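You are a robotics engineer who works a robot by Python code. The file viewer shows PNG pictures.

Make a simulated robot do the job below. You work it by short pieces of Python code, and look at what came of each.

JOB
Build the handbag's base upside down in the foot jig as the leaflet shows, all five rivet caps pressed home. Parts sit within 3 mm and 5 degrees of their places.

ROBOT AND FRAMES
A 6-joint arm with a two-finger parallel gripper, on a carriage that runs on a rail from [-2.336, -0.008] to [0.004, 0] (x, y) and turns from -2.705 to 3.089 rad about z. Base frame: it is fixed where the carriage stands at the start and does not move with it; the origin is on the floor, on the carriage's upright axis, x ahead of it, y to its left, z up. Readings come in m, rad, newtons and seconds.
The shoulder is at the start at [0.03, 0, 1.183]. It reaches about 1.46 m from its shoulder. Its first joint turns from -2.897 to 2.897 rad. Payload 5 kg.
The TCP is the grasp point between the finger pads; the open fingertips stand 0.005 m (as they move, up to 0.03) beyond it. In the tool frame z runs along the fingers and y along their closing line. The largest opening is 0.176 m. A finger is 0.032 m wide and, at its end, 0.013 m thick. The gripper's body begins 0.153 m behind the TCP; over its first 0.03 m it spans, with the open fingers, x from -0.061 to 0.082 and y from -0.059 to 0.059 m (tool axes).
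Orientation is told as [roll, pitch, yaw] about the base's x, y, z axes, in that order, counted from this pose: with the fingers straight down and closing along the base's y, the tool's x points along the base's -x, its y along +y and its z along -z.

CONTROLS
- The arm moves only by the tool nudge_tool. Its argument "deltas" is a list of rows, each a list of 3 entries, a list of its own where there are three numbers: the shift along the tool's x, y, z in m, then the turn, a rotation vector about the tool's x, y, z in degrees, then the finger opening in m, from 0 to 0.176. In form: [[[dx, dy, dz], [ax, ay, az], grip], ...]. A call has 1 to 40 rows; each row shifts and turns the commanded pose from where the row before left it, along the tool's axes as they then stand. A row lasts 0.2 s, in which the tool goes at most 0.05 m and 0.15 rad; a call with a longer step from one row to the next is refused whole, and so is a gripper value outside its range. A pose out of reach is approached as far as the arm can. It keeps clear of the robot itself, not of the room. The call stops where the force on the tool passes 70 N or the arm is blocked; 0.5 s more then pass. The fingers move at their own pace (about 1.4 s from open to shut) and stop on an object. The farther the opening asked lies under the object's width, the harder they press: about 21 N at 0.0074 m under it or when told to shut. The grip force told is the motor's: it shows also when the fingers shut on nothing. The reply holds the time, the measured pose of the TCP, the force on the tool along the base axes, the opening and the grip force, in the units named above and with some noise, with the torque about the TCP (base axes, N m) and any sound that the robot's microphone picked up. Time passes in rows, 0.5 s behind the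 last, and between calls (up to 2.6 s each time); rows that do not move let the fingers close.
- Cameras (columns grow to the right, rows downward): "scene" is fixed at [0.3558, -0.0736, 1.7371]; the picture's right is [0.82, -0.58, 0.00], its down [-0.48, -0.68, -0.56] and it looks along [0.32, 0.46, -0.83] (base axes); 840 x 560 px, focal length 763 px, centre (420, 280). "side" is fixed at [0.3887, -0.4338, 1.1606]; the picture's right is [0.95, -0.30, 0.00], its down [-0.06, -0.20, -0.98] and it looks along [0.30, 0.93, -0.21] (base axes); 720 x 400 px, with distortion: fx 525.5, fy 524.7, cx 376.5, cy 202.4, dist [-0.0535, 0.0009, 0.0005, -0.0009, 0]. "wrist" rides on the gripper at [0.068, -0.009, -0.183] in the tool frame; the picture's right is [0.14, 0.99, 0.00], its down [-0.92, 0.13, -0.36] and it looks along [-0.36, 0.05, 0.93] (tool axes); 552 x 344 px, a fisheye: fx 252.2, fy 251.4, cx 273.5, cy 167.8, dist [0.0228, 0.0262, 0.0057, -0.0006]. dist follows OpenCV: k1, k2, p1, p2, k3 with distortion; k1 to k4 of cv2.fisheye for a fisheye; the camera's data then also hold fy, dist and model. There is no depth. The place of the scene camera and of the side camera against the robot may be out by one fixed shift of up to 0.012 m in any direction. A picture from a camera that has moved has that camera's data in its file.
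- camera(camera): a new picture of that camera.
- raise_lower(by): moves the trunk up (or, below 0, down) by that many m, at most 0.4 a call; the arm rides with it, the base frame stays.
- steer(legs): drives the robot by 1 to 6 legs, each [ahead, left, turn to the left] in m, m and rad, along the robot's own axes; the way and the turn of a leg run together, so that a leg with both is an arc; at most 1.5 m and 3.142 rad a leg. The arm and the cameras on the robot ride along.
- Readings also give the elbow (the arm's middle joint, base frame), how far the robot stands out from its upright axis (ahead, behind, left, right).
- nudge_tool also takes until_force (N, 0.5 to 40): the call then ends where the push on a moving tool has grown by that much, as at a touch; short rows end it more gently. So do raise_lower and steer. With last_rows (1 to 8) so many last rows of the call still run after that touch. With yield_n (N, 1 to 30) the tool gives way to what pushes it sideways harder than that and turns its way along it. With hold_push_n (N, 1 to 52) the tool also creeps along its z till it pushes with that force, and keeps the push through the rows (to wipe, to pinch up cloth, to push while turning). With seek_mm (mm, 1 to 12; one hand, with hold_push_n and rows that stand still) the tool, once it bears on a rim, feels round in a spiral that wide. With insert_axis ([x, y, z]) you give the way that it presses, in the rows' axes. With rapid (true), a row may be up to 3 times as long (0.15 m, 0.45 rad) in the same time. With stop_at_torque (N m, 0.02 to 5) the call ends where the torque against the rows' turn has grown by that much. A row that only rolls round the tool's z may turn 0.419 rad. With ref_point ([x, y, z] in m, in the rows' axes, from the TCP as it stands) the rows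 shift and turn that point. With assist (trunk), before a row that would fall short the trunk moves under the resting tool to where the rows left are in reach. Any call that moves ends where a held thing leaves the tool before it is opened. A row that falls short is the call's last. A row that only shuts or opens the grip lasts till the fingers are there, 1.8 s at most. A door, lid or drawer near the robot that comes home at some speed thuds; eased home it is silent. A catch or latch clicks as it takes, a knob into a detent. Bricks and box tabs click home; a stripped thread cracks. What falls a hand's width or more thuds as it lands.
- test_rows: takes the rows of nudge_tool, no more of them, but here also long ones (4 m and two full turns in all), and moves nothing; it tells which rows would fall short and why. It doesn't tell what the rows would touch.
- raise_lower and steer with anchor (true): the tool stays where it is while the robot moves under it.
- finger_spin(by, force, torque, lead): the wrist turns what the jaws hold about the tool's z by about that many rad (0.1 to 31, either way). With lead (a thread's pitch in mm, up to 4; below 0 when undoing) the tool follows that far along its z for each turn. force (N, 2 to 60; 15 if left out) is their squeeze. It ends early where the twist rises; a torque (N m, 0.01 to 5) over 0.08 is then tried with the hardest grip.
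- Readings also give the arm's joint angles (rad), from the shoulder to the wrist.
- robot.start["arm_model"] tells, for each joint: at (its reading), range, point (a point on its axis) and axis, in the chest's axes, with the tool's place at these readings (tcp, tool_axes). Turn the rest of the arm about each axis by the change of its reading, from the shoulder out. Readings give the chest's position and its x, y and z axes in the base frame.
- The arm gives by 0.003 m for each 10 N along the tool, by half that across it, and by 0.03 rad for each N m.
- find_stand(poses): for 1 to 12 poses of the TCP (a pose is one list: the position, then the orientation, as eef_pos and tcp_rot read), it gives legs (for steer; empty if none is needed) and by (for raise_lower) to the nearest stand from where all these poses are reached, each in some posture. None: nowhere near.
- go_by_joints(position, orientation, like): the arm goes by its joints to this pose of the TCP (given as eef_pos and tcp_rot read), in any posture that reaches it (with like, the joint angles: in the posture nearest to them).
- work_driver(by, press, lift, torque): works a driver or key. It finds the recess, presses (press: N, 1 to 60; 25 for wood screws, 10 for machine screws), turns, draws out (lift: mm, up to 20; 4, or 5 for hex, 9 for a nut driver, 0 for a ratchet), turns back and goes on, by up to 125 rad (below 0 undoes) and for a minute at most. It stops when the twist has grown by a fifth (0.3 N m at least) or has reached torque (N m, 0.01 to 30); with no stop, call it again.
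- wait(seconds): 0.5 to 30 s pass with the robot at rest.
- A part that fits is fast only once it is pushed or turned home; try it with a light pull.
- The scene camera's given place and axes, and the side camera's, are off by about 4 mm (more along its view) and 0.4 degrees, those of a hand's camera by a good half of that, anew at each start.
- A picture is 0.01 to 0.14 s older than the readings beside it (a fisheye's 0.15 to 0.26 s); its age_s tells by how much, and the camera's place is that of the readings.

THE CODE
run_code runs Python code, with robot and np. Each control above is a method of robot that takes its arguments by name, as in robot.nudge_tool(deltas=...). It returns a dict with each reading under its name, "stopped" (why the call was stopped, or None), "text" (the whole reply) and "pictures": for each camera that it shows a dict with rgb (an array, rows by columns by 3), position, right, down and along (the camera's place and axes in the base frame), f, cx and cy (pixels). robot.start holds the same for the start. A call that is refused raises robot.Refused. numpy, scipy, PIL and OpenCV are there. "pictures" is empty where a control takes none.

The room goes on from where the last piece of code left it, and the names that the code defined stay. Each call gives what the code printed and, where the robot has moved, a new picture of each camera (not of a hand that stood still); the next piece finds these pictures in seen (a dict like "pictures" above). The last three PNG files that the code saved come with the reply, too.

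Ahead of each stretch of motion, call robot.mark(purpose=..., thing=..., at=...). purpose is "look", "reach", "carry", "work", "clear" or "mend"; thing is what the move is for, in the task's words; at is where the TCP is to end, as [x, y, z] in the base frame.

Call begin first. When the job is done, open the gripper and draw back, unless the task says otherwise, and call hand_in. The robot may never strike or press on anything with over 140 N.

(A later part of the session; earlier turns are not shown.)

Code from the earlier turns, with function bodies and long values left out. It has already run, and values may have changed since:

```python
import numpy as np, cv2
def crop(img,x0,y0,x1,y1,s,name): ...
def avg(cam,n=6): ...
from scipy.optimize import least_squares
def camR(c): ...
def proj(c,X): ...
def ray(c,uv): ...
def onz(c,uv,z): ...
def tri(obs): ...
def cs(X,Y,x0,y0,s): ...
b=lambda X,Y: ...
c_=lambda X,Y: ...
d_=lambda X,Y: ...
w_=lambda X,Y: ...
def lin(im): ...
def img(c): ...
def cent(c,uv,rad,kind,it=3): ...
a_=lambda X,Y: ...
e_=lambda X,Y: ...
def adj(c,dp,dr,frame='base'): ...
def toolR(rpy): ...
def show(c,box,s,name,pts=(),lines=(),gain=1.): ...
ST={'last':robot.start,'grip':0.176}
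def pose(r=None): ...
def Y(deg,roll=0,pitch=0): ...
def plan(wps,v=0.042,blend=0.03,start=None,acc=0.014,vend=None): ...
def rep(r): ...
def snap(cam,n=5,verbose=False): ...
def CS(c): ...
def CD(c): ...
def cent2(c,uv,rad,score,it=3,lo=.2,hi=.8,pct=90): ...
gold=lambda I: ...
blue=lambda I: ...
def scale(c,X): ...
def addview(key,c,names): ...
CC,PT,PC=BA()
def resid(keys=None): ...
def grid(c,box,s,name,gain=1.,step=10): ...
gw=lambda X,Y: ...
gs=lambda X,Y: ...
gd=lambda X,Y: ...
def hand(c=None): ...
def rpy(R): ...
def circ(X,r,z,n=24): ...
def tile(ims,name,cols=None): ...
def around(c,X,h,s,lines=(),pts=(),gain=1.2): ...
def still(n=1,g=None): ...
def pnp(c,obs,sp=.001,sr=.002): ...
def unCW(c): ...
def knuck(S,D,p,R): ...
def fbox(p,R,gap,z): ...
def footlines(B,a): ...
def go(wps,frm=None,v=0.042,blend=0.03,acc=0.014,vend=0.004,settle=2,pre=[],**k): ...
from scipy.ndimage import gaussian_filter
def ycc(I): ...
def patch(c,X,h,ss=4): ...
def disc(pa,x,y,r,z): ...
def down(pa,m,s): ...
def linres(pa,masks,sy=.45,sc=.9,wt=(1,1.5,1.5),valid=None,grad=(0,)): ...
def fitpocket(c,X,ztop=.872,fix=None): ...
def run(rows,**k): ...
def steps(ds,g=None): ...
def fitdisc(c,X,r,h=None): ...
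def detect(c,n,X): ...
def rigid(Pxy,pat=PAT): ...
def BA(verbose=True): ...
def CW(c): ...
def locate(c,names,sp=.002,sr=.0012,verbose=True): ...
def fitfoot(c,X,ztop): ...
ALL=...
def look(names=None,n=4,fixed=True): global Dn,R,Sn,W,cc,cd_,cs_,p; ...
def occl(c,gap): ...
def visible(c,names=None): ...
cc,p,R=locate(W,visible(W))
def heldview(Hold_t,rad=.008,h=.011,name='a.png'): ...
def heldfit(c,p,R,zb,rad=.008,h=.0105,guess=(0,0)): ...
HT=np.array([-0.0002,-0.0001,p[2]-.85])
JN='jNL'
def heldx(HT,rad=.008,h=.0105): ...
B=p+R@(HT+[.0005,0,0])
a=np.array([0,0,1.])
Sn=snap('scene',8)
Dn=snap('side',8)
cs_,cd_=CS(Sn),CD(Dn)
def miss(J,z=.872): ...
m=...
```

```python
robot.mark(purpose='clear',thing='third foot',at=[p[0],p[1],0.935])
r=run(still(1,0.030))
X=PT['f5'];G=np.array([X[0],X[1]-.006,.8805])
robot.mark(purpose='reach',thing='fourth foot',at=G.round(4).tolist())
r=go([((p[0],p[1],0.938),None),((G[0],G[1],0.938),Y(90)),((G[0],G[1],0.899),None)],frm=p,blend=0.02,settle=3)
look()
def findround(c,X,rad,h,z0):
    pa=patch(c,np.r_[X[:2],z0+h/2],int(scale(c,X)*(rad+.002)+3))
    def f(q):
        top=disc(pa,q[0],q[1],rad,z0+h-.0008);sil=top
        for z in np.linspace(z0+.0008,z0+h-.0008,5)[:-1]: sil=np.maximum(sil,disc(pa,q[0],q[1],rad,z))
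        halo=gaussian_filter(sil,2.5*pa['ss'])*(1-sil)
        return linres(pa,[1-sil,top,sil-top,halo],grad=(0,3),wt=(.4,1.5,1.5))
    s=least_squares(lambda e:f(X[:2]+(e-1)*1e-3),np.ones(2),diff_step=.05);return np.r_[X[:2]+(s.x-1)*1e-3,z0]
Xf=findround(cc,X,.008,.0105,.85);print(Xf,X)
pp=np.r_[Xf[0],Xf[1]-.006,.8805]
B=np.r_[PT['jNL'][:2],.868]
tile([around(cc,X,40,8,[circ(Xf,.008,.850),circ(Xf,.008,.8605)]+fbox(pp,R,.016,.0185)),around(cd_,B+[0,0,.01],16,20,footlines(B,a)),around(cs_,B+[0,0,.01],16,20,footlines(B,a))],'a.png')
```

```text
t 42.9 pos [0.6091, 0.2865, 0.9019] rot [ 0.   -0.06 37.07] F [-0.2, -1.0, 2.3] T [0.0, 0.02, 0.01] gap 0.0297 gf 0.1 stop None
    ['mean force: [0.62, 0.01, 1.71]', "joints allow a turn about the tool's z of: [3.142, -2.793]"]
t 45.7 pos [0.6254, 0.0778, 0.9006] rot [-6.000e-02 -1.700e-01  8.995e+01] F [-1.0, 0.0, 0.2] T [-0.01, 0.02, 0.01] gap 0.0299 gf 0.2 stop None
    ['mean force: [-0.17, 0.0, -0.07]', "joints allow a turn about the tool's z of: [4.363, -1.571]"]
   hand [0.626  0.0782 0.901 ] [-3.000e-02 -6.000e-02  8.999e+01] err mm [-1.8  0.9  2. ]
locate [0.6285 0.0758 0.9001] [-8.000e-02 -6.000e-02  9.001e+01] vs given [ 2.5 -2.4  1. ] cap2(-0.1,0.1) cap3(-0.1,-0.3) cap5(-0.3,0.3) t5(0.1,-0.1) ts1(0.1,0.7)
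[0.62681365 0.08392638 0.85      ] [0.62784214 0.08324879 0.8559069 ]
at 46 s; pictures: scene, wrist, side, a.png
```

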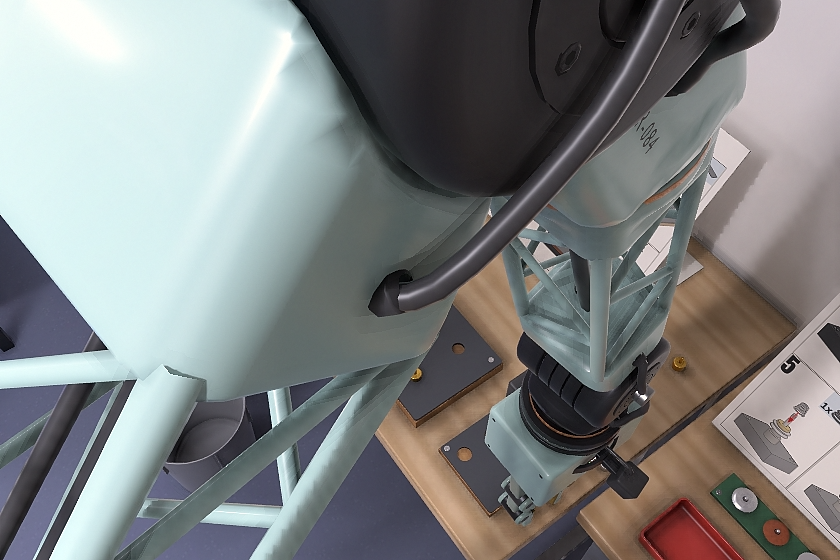

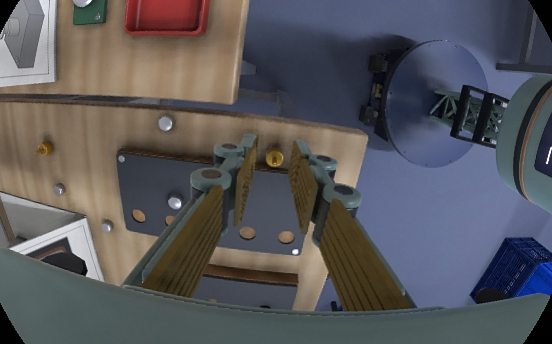

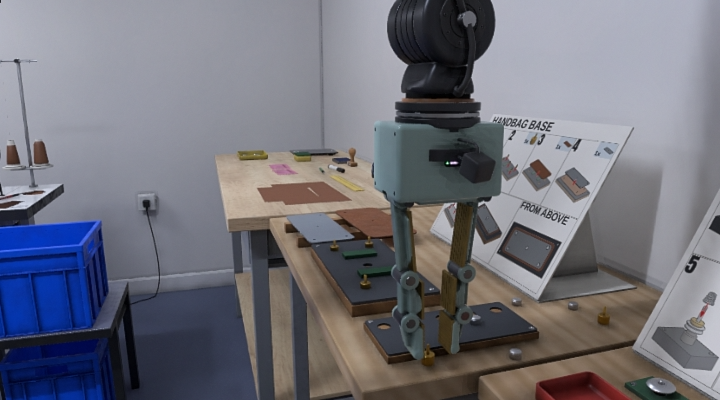

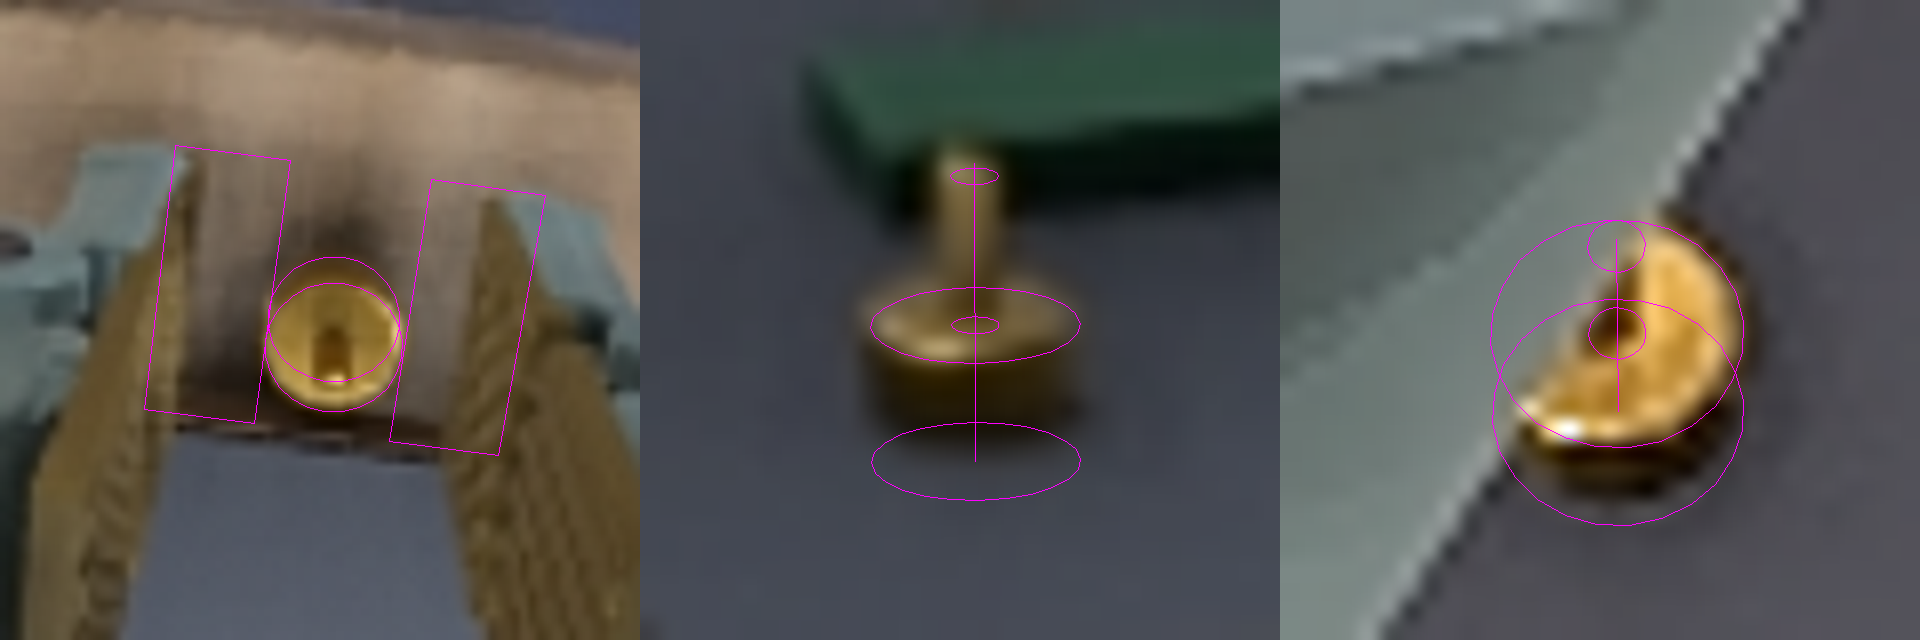

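```python
N5=['cap2','cap3','cap5','t1','t2','t5','ts1']
cc,p,R=locate(W,N5);Xf=findround(cc,X,.008,.0105,.85);print(Xf)
print('tray edge',onz(cc,np.array([[271,168.5]]),.859))
r=go([((Xf[0],Xf[1]-.007,0.8803),None)],frm=p,v=0.006,acc=0.004,vend=0.002,settle=3,until_force=4)
W=snap('wrist',4);cc,p,R=locate(W,N5);Xf=findround(cc,X,.008,.0105,.85);HT=R.T@(Xf-p);print('foot rel tool mm',HT*1e3)
if abs(HT[1])<.0015 and p[2]<.8816 and not r['stopped']:
    r=run(still(2,0.0115));W=snap('wrist',4);cc,p,R=locate(W,N5);HT[1]=-.0001
heldview(HT)
```

```text
locate [0.6287 0.0762 0.9   ] [-4.000e-02 -7.000e-02  8.998e+01] vs given [ 2.6 -2.   0.9] cap2(-0.1,0.1) cap3(-0.0,-0.2) cap5(-0.3,0.5) t2(0.1,-0.1) t5(0.0,-0.0) ts1(-0.2,0.8)
[0.62696048 0.0842337  0.85      ]
tray edge [[0.62860161 0.0946131  0.859     ]]
t 47.5 pos [0.6239, 0.0802, 0.8794] rot [-6.000e-02 -1.700e-01  8.995e+01] F [0.5, -0.6, 0.3] T [0.02, -0.02, 0.01] gap 0.0299 gf 0.1 stop None
    ['mean force: [0.18, 0.17, -0.01]', "joints allow a turn about the tool's z of: [4.363, -1.571]"]
   hand [0.6253 0.0778 0.8815] [-0.11 -0.2  90.02] err mm [-1.6  0.6  1.2]
locate [0.6267 0.0775 0.8796] [-4.000e-02 -2.100e-01  8.996e+01] vs given [ 1.3 -0.4 -0.1] cap2(-0.2,0.1) cap3(-0.3,0.1) cap5(-0.2,0.7) t1(-0.0,-0.2) t2(0.2,-0.1) t5(0.0,-0.0) ts1(-0.2,1.0)
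foot rel tool mm [-6.52338287 -0.32332249 29.6729193 ]
t 48.5 pos [0.6239, 0.0802, 0.8793] rot [-6.000e-02 -1.700e-01  8.995e+01] F [0.5, -0.4, -0.4] T [0.03, 0.01, -0.02] gap 0.0163 gf 9.9 stop None
    ['mean force: [0.17, 0.21, -0.14]', "joints allow a turn about the tool's z of: [4.363, -1.571]"]
locate [0.6267 0.0774 0.8796] [-4.000e-02 -2.100e-01  8.995e+01] vs given [ 1.4 -0.4  0. ] cap2(-0.1,0.2) cap3(-0.3,0.1) cap5(-0.2,0.6) t1(-0.0,-0.1) t2(0.2,-0.1) t5(0.0,-0.1) ts1(-0.2,1.0)
at 49 s; pictures: scene, wrist, side, a.png
```

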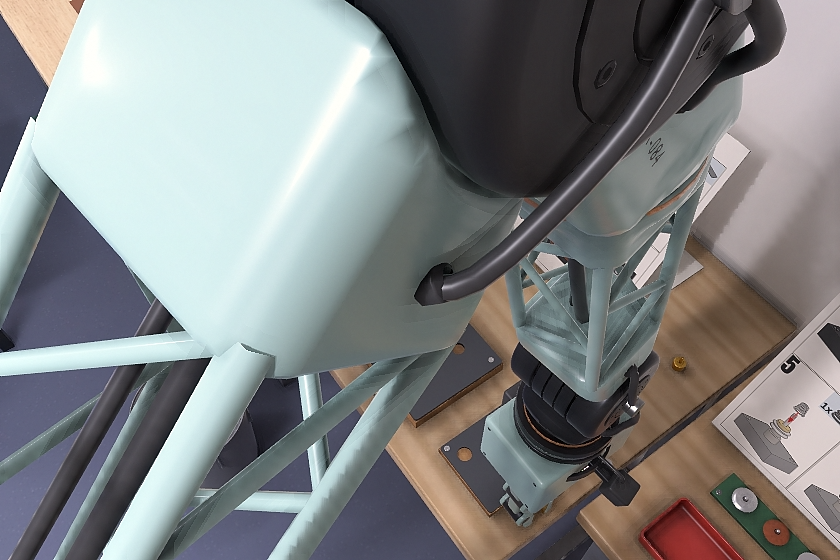

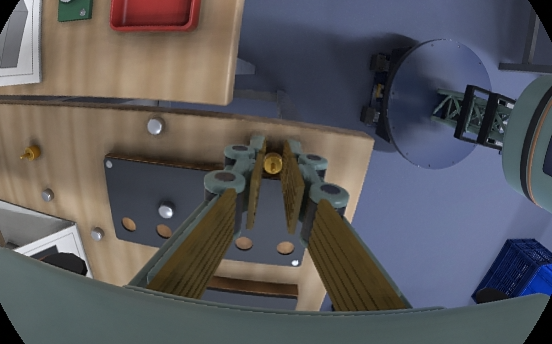

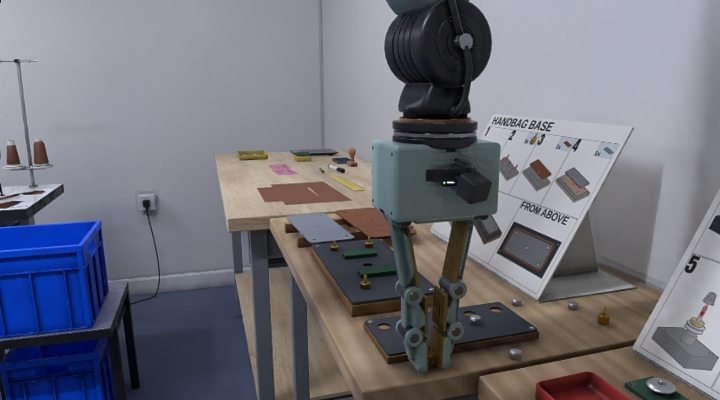

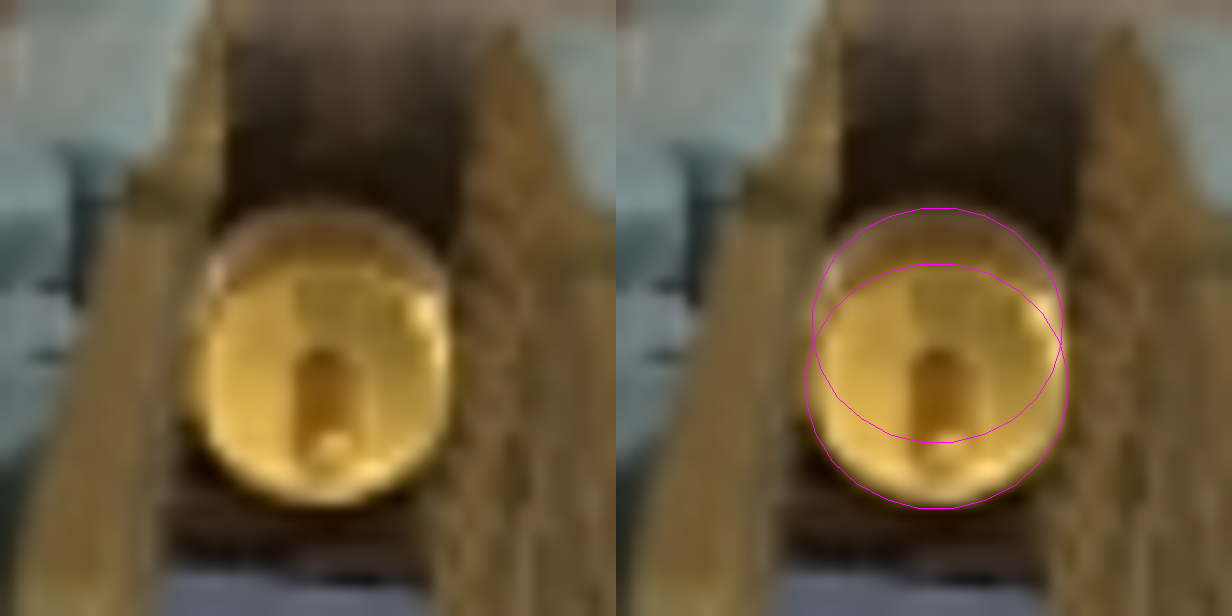

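```python
HT[0]=-.0064;JN='jNR';ALL.discard(JN)
T=np.r_[PT[JN][:2],0.868]-Y(90)@HT
robot.mark(purpose='carry',thing='fourth foot',at=T.round(4).tolist())
r=go([((p[0],p[1]-.001,0.928),Y(90)),((T[0],T[1],0.928),None),(T+[0,0,0.009],None)],frm=p,blend=0.018,settle=3)
look(fixed=False);print(heldx(HT));heldview(HT);m=miss(PT[JN])
```

```text
t 51.2 pos [0.6763, 0.2824, 0.9037] rot [6.000e-02 0.000e+00 9.018e+01] F [0.1, 0.3, 0.1] T [-0.01, 0.0, 0.01] gap 0.0163 gf 9.6 stop None
    ['mean force: [0.04, 0.09, -0.57]', "joints allow a turn about the tool's z of: [4.189, -1.745]"]
   hand [0.6769 0.2829 0.906 ] [-7.000e-02  5.000e-02  9.004e+01] err mm [-2.5  3.3 -0.7]
locate [0.6787 0.2809 0.9043] [-4.000e-02  7.000e-02  8.998e+01] vs given [ 1.8 -2.   0.2] cap2(-0.0,0.2) cap3(-0.3,0.3) jC(-0.0,0.0) js2(-0.2,0.1) t1(-0.1,-0.1) t2(0.2,0.1) t3(0.0,-0.0) t4(0.0,0.0) t5(0.1,-0.0) ts1(-0.1,-0.5)
(np.float64(-0.0079), np.float64(0.0078))
miss [-0.68  1.24  2.6 ]
at 51 s; pictures: scene, wrist, side, a.png
```

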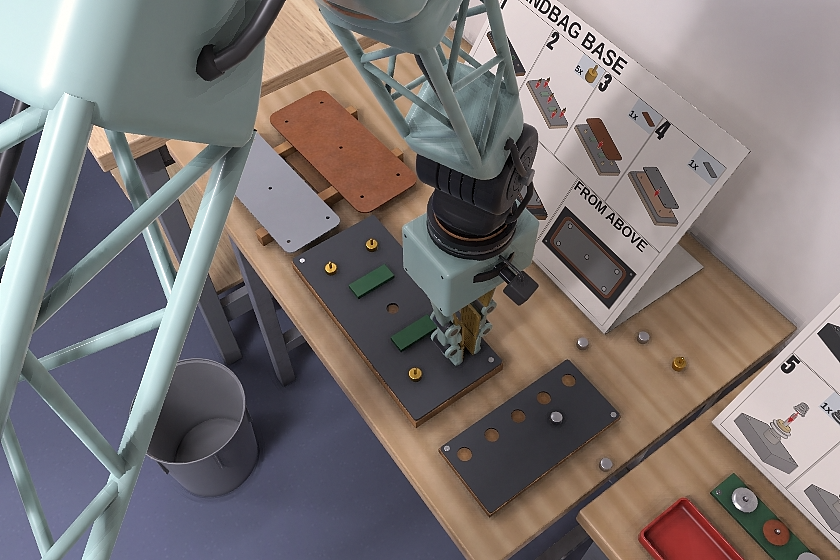

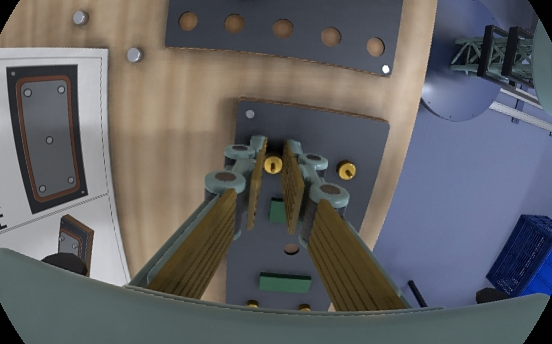

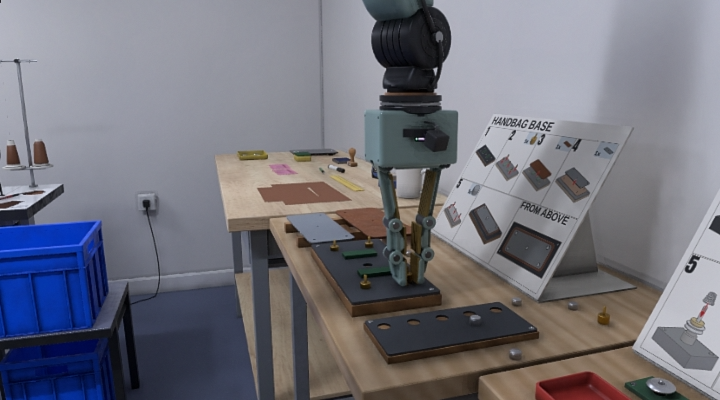

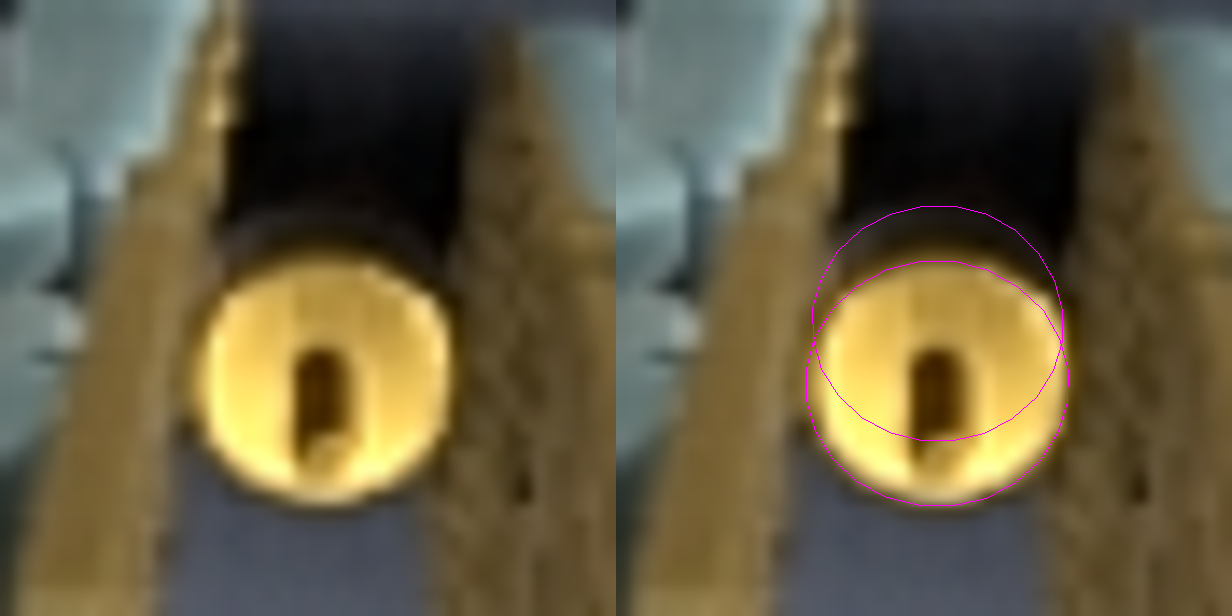

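```python
def setin(J,z=.872,tol=.0003,zstop=.0008,n=5,tries=3):
    global r
    m=miss(J,z)
    for i in range(tries):
        if np.hypot(*m[:2])<tol: break
        dz=min(0,zstop-m[2])*(.7 if i==0 else .5)
        r=run(steps([(-m[0]*.75,-m[1]*.75,dz)])+still(2));look(fixed=False);m=miss(J,z)
    if np.hypot(*m[:2])>tol*1.3: print('not centred');return False
    r=run(steps([(-m[0]*.5,-m[1]*.5,-.001)]+[(0,0,-.001)]*(n+int(max(m[2],0)*1000)-1))+still(2),until_force=3)
    look(fixed=False);m=miss(J,z);print('tcp above',p[2]-z);return True
HT[0]=-.0063
setin(PT[JN])
```

```text
miss [-0.68  1.14  2.6 ]
t 51.9 pos [0.6778, 0.2819, 0.9044] rot [6.000e-02 0.000e+00 9.013e+01] F [-0.2, -0.1, -0.1] T [-0.03, -0.02, -0.05] gap 0.0163 gf 9.4 stop None
    ['mean force: [0.59, -0.35, -0.32]', "joints allow a turn about the tool's z of: [4.189, -1.745]"]
locate [0.6794 0.2804 0.9042] [-7.000e-02  5.000e-02  9.002e+01] vs given [ 1.  -1.   0.6] cap2(-0.1,0.1) cap3(-0.3,0.3) jC(-0.1,0.1) js2(-0.1,0.1) t1(-0.2,-0.1) t2(0.1,-0.0) t3(-0.0,-0.0) t4(0.2,-0.1) t5(0.1,0.1) ts1(-0.1,-0.4)
miss [0.01 0.58 2.48]
t 52.6 pos [0.6768, 0.2811, 0.9033] rot [6.000e-02 0.000e+00 9.013e+01] F [0.2, 0.0, 0.7] T [0.02, 0.0, 0.01] gap 0.0163 gf 9.2 stop None
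    ['mean force: [-0.05, -0.14, 0.2]', "joints allow a turn about the tool's z of: [4.189, -1.745]"]
locate [0.679  0.2796 0.9028] [-1.300e-01  9.000e-02  9.001e+01] vs given [ 2.2 -0.9 -0.7] cap2(-0.1,-0.1) cap3(-0.3,0.3) jC(-0.1,0.1) js2(-0.1,0.2) t1(-0.2,-0.1) t2(0.1,0.0) t3(0.0,-0.0) t4(0.1,-0.0) t5(0.1,0.0) ts1(-0.0,-0.5)
miss [-0.35 -0.17  1.09]
t 53.3 pos [0.6774, 0.28, 0.9031] rot [6.000e-02 0.000e+00 9.018e+01] F [0.0, 0.6, -1.1] T [-0.02, 0.0, 0.03] gap 0.0163 gf 9.3 stop None
    ['mean force: [0.25, -0.24, -0.35]', "joints allow a turn about the tool's z of: [4.189, -1.745]"]
locate [0.6797 0.2789 0.903 ] [-6.000e-02  6.000e-02  8.999e+01] vs given [ 0.8 -1.5 -0. ] cap2(-0.4,0.1) cap3(-0.2,0.1) jC(-0.1,0.1) js2(-0.1,0.2) t1(-0.2,-0.1) t2(0.1,0.0) t3(0.0,0.0) t4(0.2,-0.1) t5(0.1,0.1) ts1(0.0,-0.4)
miss [ 0.29 -0.85  1.35]
not centred
at 53 s; pictures: scene, wrist, side
```

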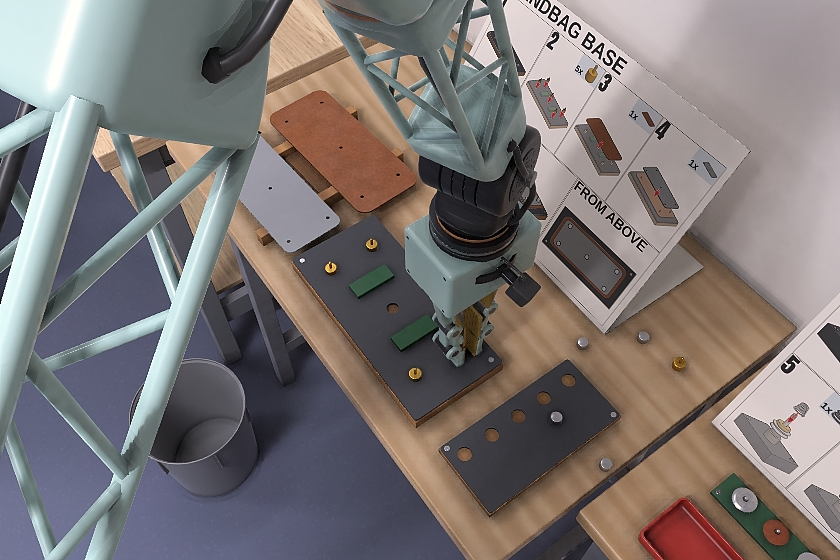

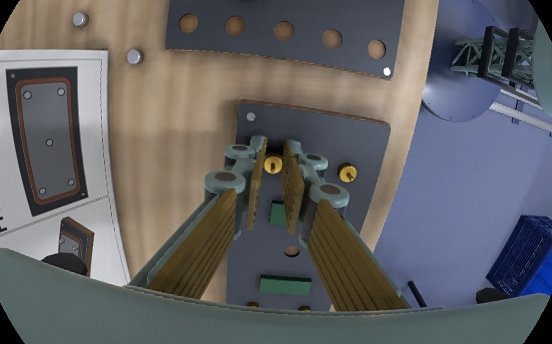

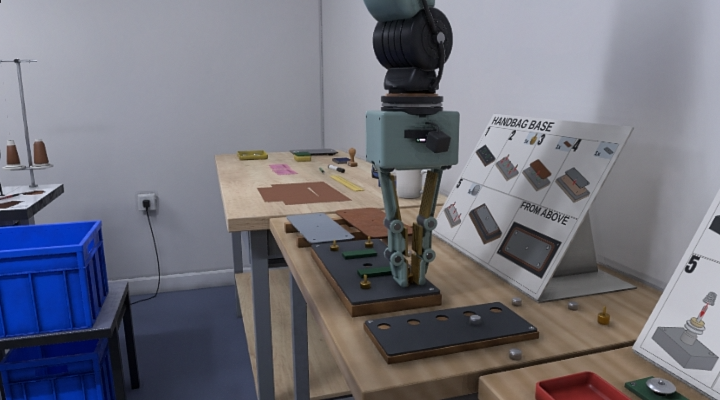

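```python
m=miss(PT[JN])
r=run(steps([(-m[0]*.7,-m[1]*.7,-.0005)]+[(0,0,-.001)]*4)+still(2),until_force=4)
look(fixed=False);m=miss(PT[JN]);print('tcp above',p[2]-.872)
```

```text
miss [ 0.29 -0.85  1.35]
t 54.9 pos [0.6776, 0.2801, 0.901] rot [6.000e-02 0.000e+00 9.018e+01] F [-0.3, 0.5, 1.2] T [-0.02, -0.01, 0.01] gap 0.0163 gf 9.4 stop stopped in row 5: the force on the tool changed by as much as was asked; the commanded pose now lies on the row's line, as far along as the tool got
    ["joints allow a turn about the tool's z of: [4.189, -1.745]", "stopped in row 5: the force on the tool changed by as much as was asked; the commanded pose now lies on the row's line, as far along as the tool got"]
locate [0.6791 0.2797 0.9007] [-7.000e-02  3.000e-02  9.002e+01] vs given [ 2.5 -0.8 -0.5] cap2(-0.3,0.2) cap3(-0.2,0.5) jC(-0.1,0.1) js2(-0.1,0.2) t1(-0.2,-0.1) t2(0.2,0.0) t3(0.0,-0.1) t4(0.0,-0.0) t5(0.2,0.0) ts1(-0.1,-0.5)
miss [-0.27 -0.03 -0.96]
tcp above 0.02871263006153102
at 55 s; pictures: scene, wrist, side
```

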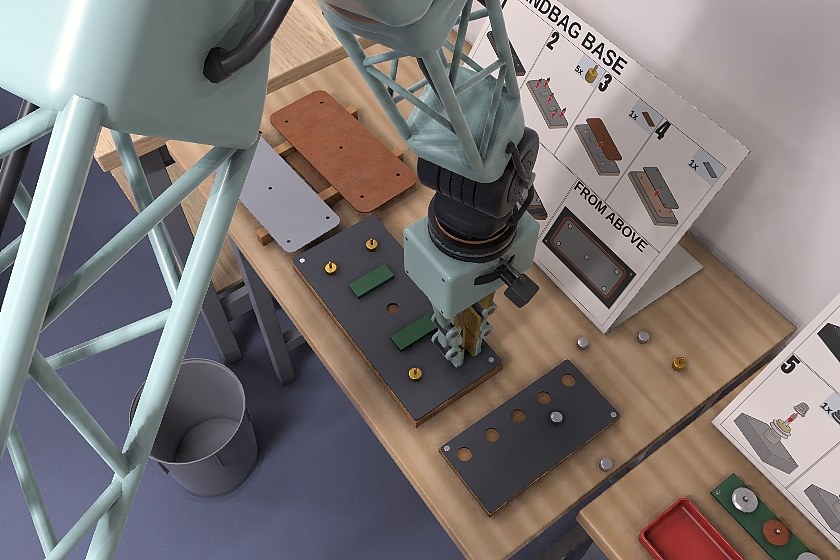

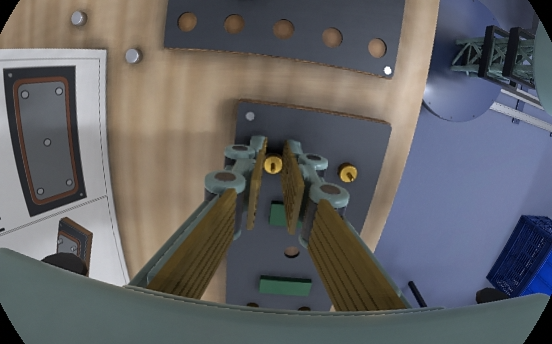

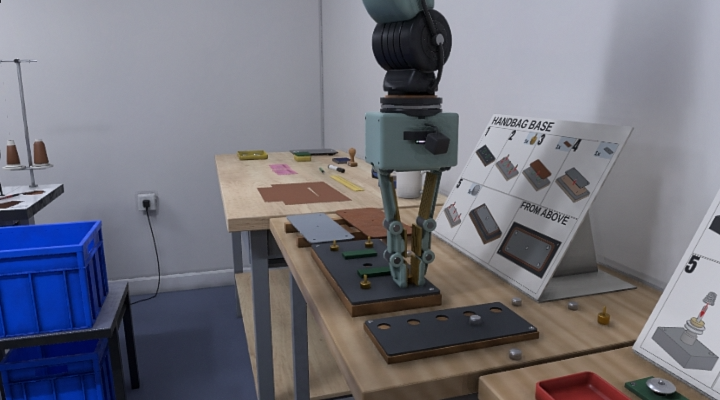

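```python
robot.mark(purpose='clear',thing='fourth foot',at=[p[0],p[1],0.935])
r=run(still(1,0.030))
Wr=snap('wrist',3);cr=locate(Wr,visible(Wr))[0];B=np.r_[PT[JN][:2],.8685]
im0=around(cr,B+[0,0,.01],16,20,footlines(B,a))
X=PT['f3'];G=np.array([X[0],X[1],.8805])
rows=plan([((p[0],p[1],0.938),None),((G[0],G[1],0.938),Y(0)),((G[0],G[1],0.897),None)],start=(p,ST['cmdR']));print(robot.test_rows(deltas=rows)['text'])
robot.mark(purpose='reach',thing='fifth foot',at=G.round(4).tolist())
r=go([((p[0],p[1],0.938),None),((G[0],G[1],0.938),Y(0)),((G[0],G[1],0.897),None)],frm=p,blend=0.02,settle=3)
look()
Xf=findround(cc,X,.008,.0108,.85);print(Xf,X)
tile([around(cc,X,32,10,[circ(Xf,.008,.850),circ(Xf,.008,.861)]),im0,around(cd_,B+[0,0,.01],16,20,footlines(B,a))],'a.png')
```

```text
t 55.6 pos [0.6774, 0.2827, 0.9029] rot [ 6.000e-02 -1.100e-01  9.013e+01] F [0.2, 0.7, 1.7] T [0.03, 0.06, -0.03] gap 0.0294 gf 0.1 stop None
    ['mean force: [0.71, -0.13, 1.71]', "joints allow a turn about the tool's z of: [4.189, -1.745]"]
locate [0.6794 0.2798 0.9018] [-5.000e-02 -3.000e-02  9.002e+01] vs given [ 2.3 -0.8 -0.2] cap2(-0.3,0.2) cap3(-0.2,0.3) jC(-0.1,0.1) js2(0.0,0.1) t1(-0.2,-0.1) t2(0.1,0.0) t3(-0.0,-0.0) t4(0.2,-0.0) t5(0.1,0.0) ts1(-0.1,-0.5)
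every row is in reach
t 59.5 pos [0.9046, 0.1095, 0.8978] rot [-0.11 -0.23  0.  ] F [-0.1, -0.4, -0.6] T [-0.03, -0.02, 0.01] gap 0.03 gf 0.0 stop None
    ['mean force: [-0.15, -0.12, -0.35]', "joints allow a turn about the tool's z of: [2.793, -3.142]"]
   hand [0.9072 0.1083 0.8997] [-0.04 -0.15 -0.16] err mm [1.9 1.1 2.7]
locate [0.9078 0.1087 0.898 ] [-0.04 -0.15 -0.16] vs given [0.6 0.4 0.1] cap2(-0.0,-0.0)
[0.90546193 0.10697376 0.85      ] [0.90527086 0.10724305 0.85594472]
at 60 s; pictures: scene, wrist, side, a.png
```

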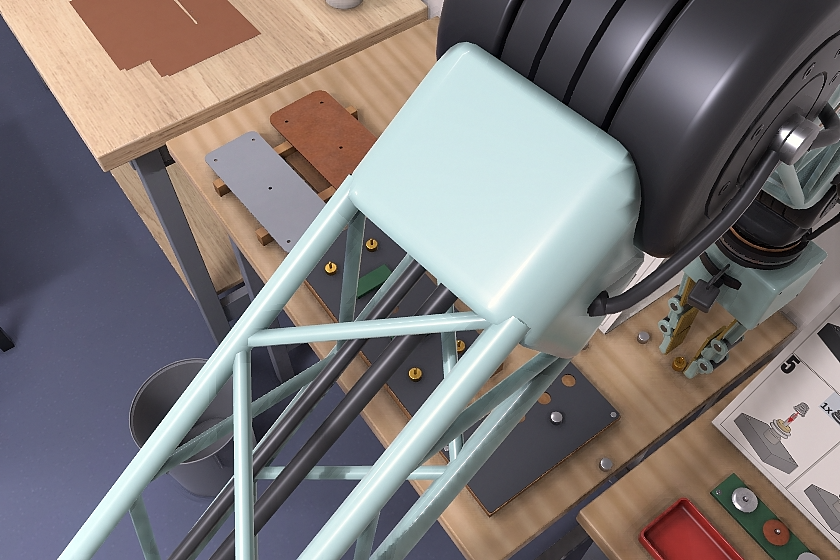

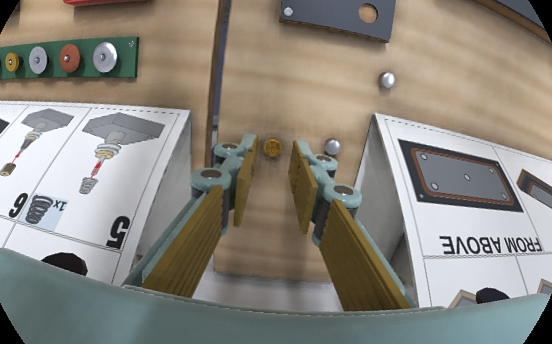

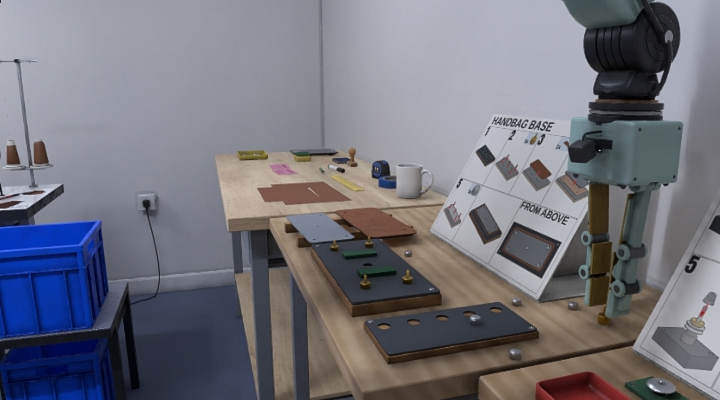

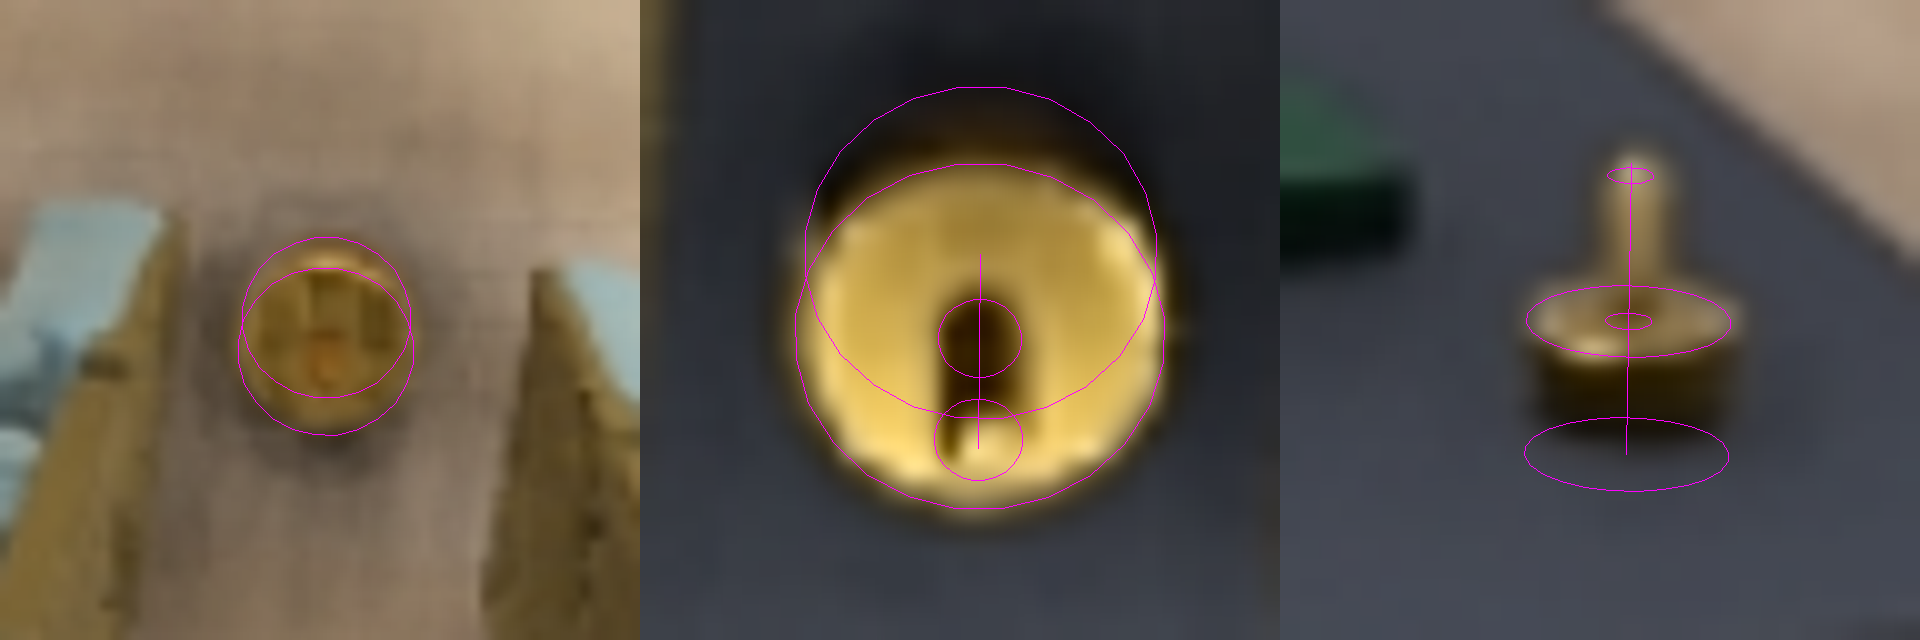

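```python
def knuck2(p,R,gap):
    out=[]
    for s in(-1,1):
        for yk,zk in((.0194,-.066),(.0181,-.01575)):
            X=p+R@np.array([.0166,s*(gap/2+yk),zk]);ob=[(c,cent(c,proj(c,X)[0],rad,'dark')) for c,rad in((cs_,(5,5)),(cd_,(3.2,4.5)))]
            out.append(tri(ob)-X)
    return np.array(out)*1e3
N3=['cap2','cap3','t5','ts2']
cc,p,R=locate(W,N3);kk=knuck2(p,R,.030);print(kk.round(1))
Xf=findround(cc,X,.008,.0108,.85);print(Xf)
```

```text
locate [0.9077 0.1091 0.8975] [-0.04 -0.15 -0.15] vs given [ 0.5  0.7 -0.4] cap2(0.1,-0.1) cap3(-0.3,0.1) ts2(0.2,0.1)
[[ 0.8 -0.4  0.2]
 [ 0.8 -0.6  0.2]
 [ 0.4 -0.4  0.2]
 [ 0.4 -0.5  0.2]]
[0.90514254 0.10731822 0.85      ]
at 60 s; pictures: none, as the robot has not moved
```

```python
r=go([((Xf[0],Xf[1],0.8803),None)],frm=p+[0,0,.0002],v=0.006,acc=0.004,vend=0.002,settle=3,until_force=4)
W=snap('wrist',4);cc,p,R=locate(W,N3);Sn=snap('scene',3);Dn=snap('side',3);cs_,cd_=CS(Sn),CD(Dn);print(knuck2(p,R,.030).round(1))
Xf=findround(cc,X,.008,.0108,.85);HT=R.T@(Xf-p);print('foot rel tool mm',HT*1e3)
if abs(HT[1])<.0015 and p[2]<.8816 and not r['stopped']:
    r=run(still(2,0.0115));W=snap('wrist',4);cc,p,R=locate(W,N3);HT[1]=-.0001
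heldview(HT)
```

```text
t 61.1 pos [0.9006, 0.1076, 0.8798] rot [-0.11 -0.23  0.  ] F [-0.8, 0.2, -0.1] T [-0.05, -0.01, -0.01] gap 0.03 gf 0.1 stop None
    ['mean force: [-0.27, 0.01, -0.17]', "joints allow a turn about the tool's z of: [2.793, -3.142]"]
   hand [0.903  0.1065 0.8821] [-0.06 -0.2  -0.06] err mm [-2.2 -0.8  1.8]
locate [0.9041 0.1067 0.8803] [-0.06 -0.21 -0.06] vs given [1.2 0.2 0.1] cap2(0.0,-0.0)
[[ 0.6  0.3 -0.4]
 [ 0.2  0.1 -0.2]
 [ 0.1  0.3 -0.3]
 [-0.2  0.1 -0.3]]
foot rel tool mm [-1.85728571  0.15285481 30.29218605]
t 61.9 pos [0.9005, 0.1075, 0.8798] rot [-0.11 -0.23  0.  ] F [-0.4, -0.1, 0.2] T [-0.01, -0.01, -0.03] gap 0.016 gf 10.0 stop None
    ['mean force: [0.06, 0.03, 0.01]', "joints allow a turn about the tool's z of: [2.793, -3.142]"]
locate [0.9041 0.1074 0.8787] [-0.06 -0.21 -0.06] vs given [ 1.1  0.9 -1.5] cap2(0.1,-0.1) cap3(-0.1,0.0)
at 62 s; pictures: scene, wrist, side, a.png
```

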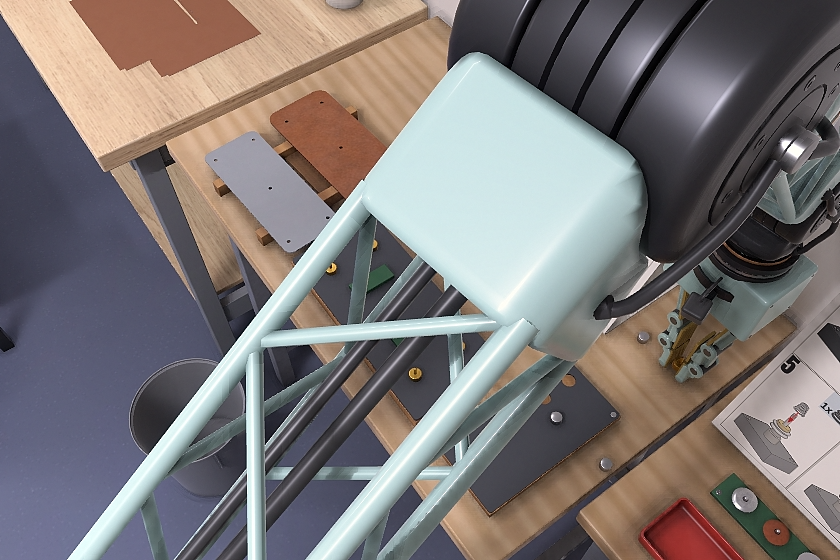

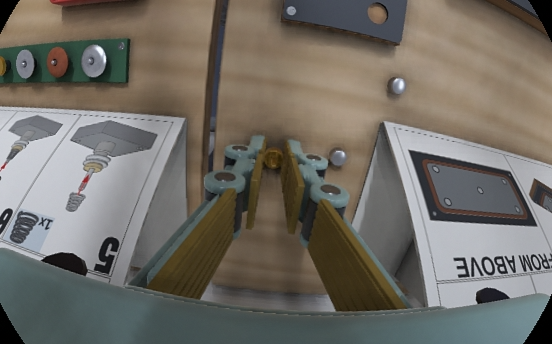

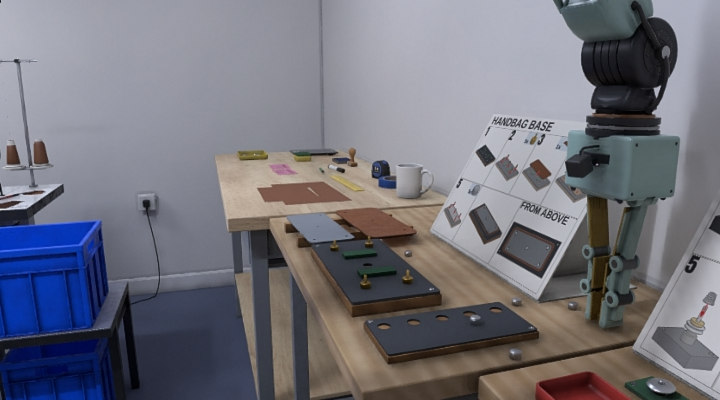

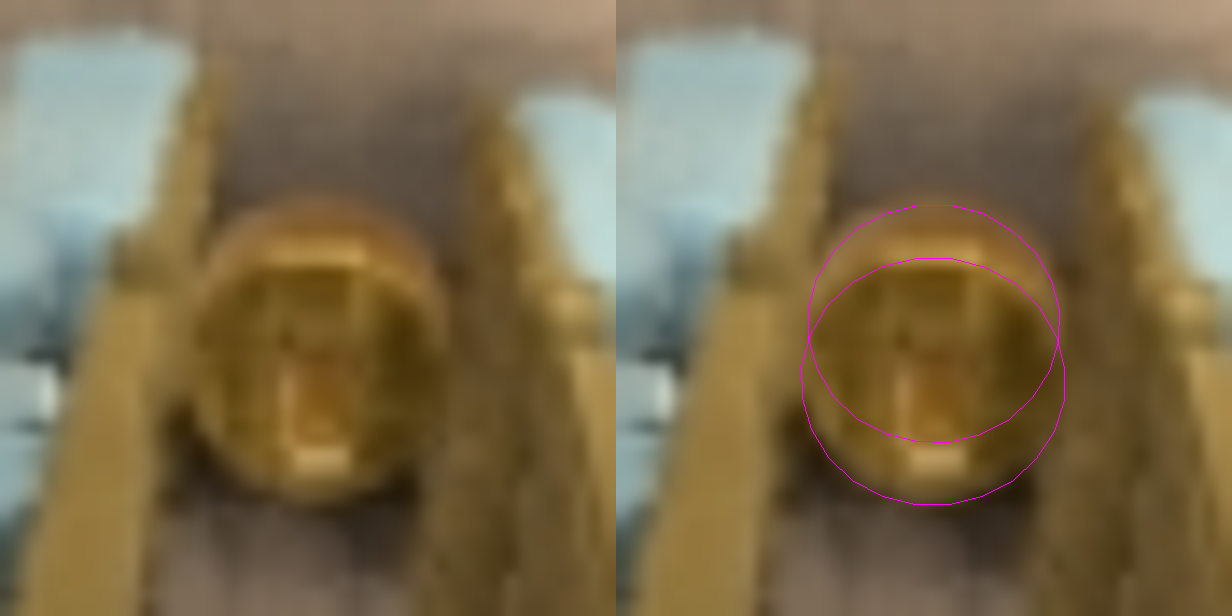

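```python
HT=np.array([-.0015,-.0001,.030]);JN='jC';ALL.discard(JN);p[2]=.88
T=np.r_[PT[JN][:2],0.868]-Y(0)@HT
robot.mark(purpose='carry',thing='fifth foot',at=T.round(4).tolist())
r=go([((p[0],p[1],0.93),Y(0)),((0.82,0.15,0.94),None),((T[0],T[1],0.936),None),(T+[0,0,0.009],None)],frm=p,blend=0.025,settle=3)
look(fixed=False);print(heldx(HT));heldview(HT);m=miss(PT[JN])
```

```text
t 65.4 pos [0.6383, 0.3853, 0.9071] rot [-0.11 -0.23  0.  ] F [-1.0, 0.3, 0.3] T [0.03, 0.01, -0.05] gap 0.016 gf 9.7 stop None
    ['mean force: [0.35, 0.21, 0.19]', "joints allow a turn about the tool's z of: [2.443, -3.491]"]
   hand [0.639  0.3832 0.9085] [-0.17 -0.14 -0.12] err mm [-4.3 -2.7  1.5]
locate [0.6406 0.3839 0.9073] [-0.14 -0.15 -0.12] vs given [1.6 0.7 0.7] cap2(-0.3,-0.1) cap5(0.0,-0.3) gC(0.0,-0.0) gFR(-0.1,-0.1) gNL(0.1,0.0) gNR(0.0,0.1) js1(0.2,0.1) js2(-0.2,0.3) lFL(-0.1,-0.1) lNL(0.2,-0.1) t1(0.2,0.2) t2(-0.0,-0.1) t3(-0.0,0.0) t4(-0.0,-0.0) t5(-0.0,-0.0) ts1(-0.5,0.4)
(np.float64(-0.0081), np.float64(0.0084))
miss [-2.65 -2.1   5.27]
at 65 s; pictures: scene, wrist, side, a.png
```

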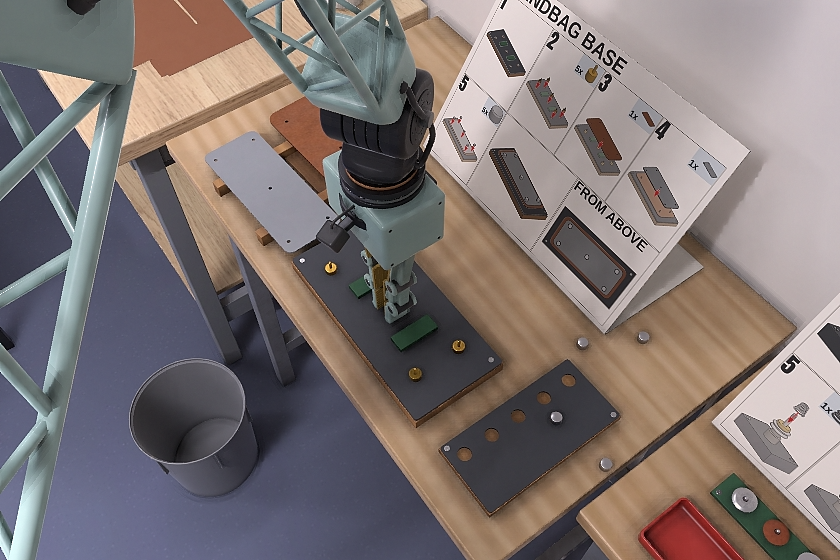

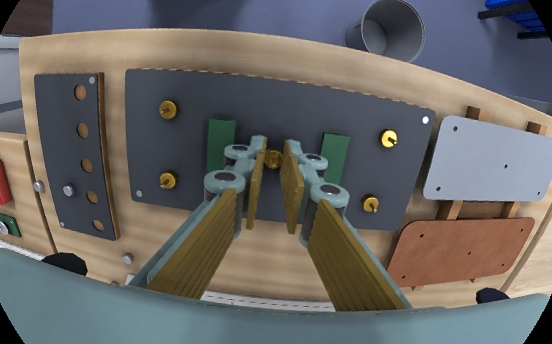

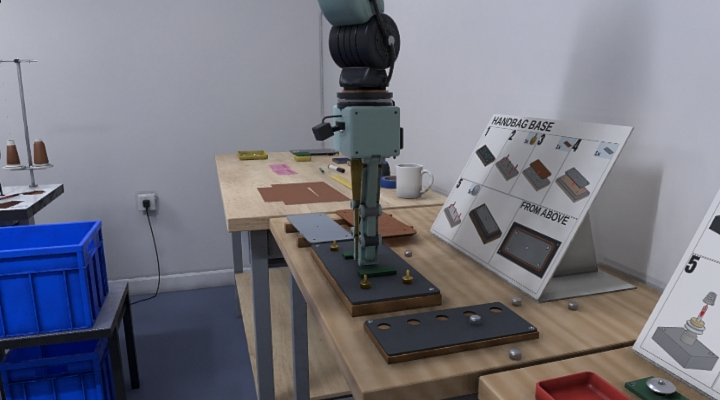

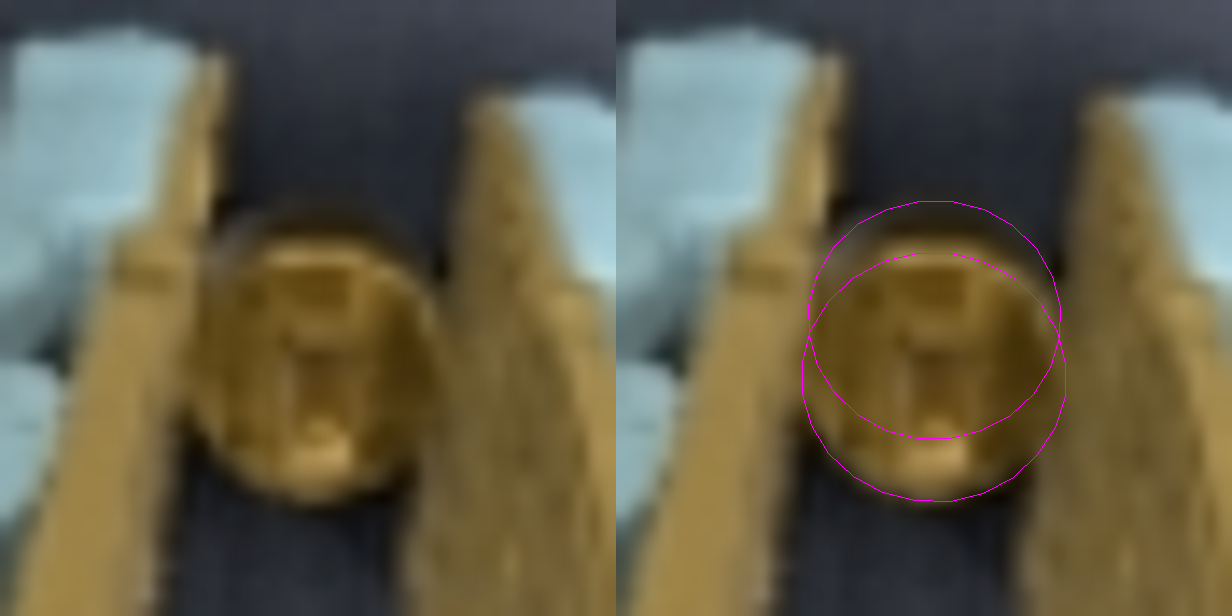

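```python
HT[0]=-.0016;m=miss(PT[JN])
r=go([(p-m*[.9,.9,1]+[0,0,.0018],None)],frm=p,v=0.003,acc=0.002,vend=0.0015)
look(fixed=False);m=miss(PT[JN])
if np.hypot(*m[:2])<.0012:
    r=run(steps([(-m[0]*.75,-m[1]*.75,-.0005)]+[(0,0,-.001)]*(3+int(m[2]*1000+.5)))+still(2),until_force=4)
    look(fixed=False);m=miss(PT[JN]);print('tcp above',p[2]-.872)
```

```text
miss [-2.55 -2.1   5.27]
t 66.5 pos [0.6422, 0.3879, 0.9048] rot [-0.11 -0.23  0.  ] F [-0.8, -0.3, -0.3] T [0.04, -0.02, -0.01] gap 0.016 gf 9.9 stop None
    ['mean force: [0.2, 0.01, -0.33]', "joints allow a turn about the tool's z of: [2.443, -3.491]"]
   hand [0.644  0.387  0.9063] [-0.18 -0.23 -0.09] err mm [1.2 1.2 2.5]
locate [0.6442 0.3873 0.9035] [-0.19 -0.16 -0.09] vs given [ 0.2  0.3 -1. ] cap2(-0.2,0.1) cap5(-0.1,-0.0) gC(-0.0,0.1) gFR(0.0,0.1) gNL(-0.0,-0.1) gNR(-0.0,-0.0) js1(0.2,0.1) js2(-0.1,0.2) lFL(0.1,-0.2) lNL(0.2,-0.0) t1(0.2,0.1) t2(0.1,-0.1) t3(-0.0,0.0) t4(-0.1,-0.1) t5(-0.1,-0.0) ts1(-0.4,0.4)
miss [1.11 1.24 1.46]
at 67 s; pictures: scene, wrist, side
```

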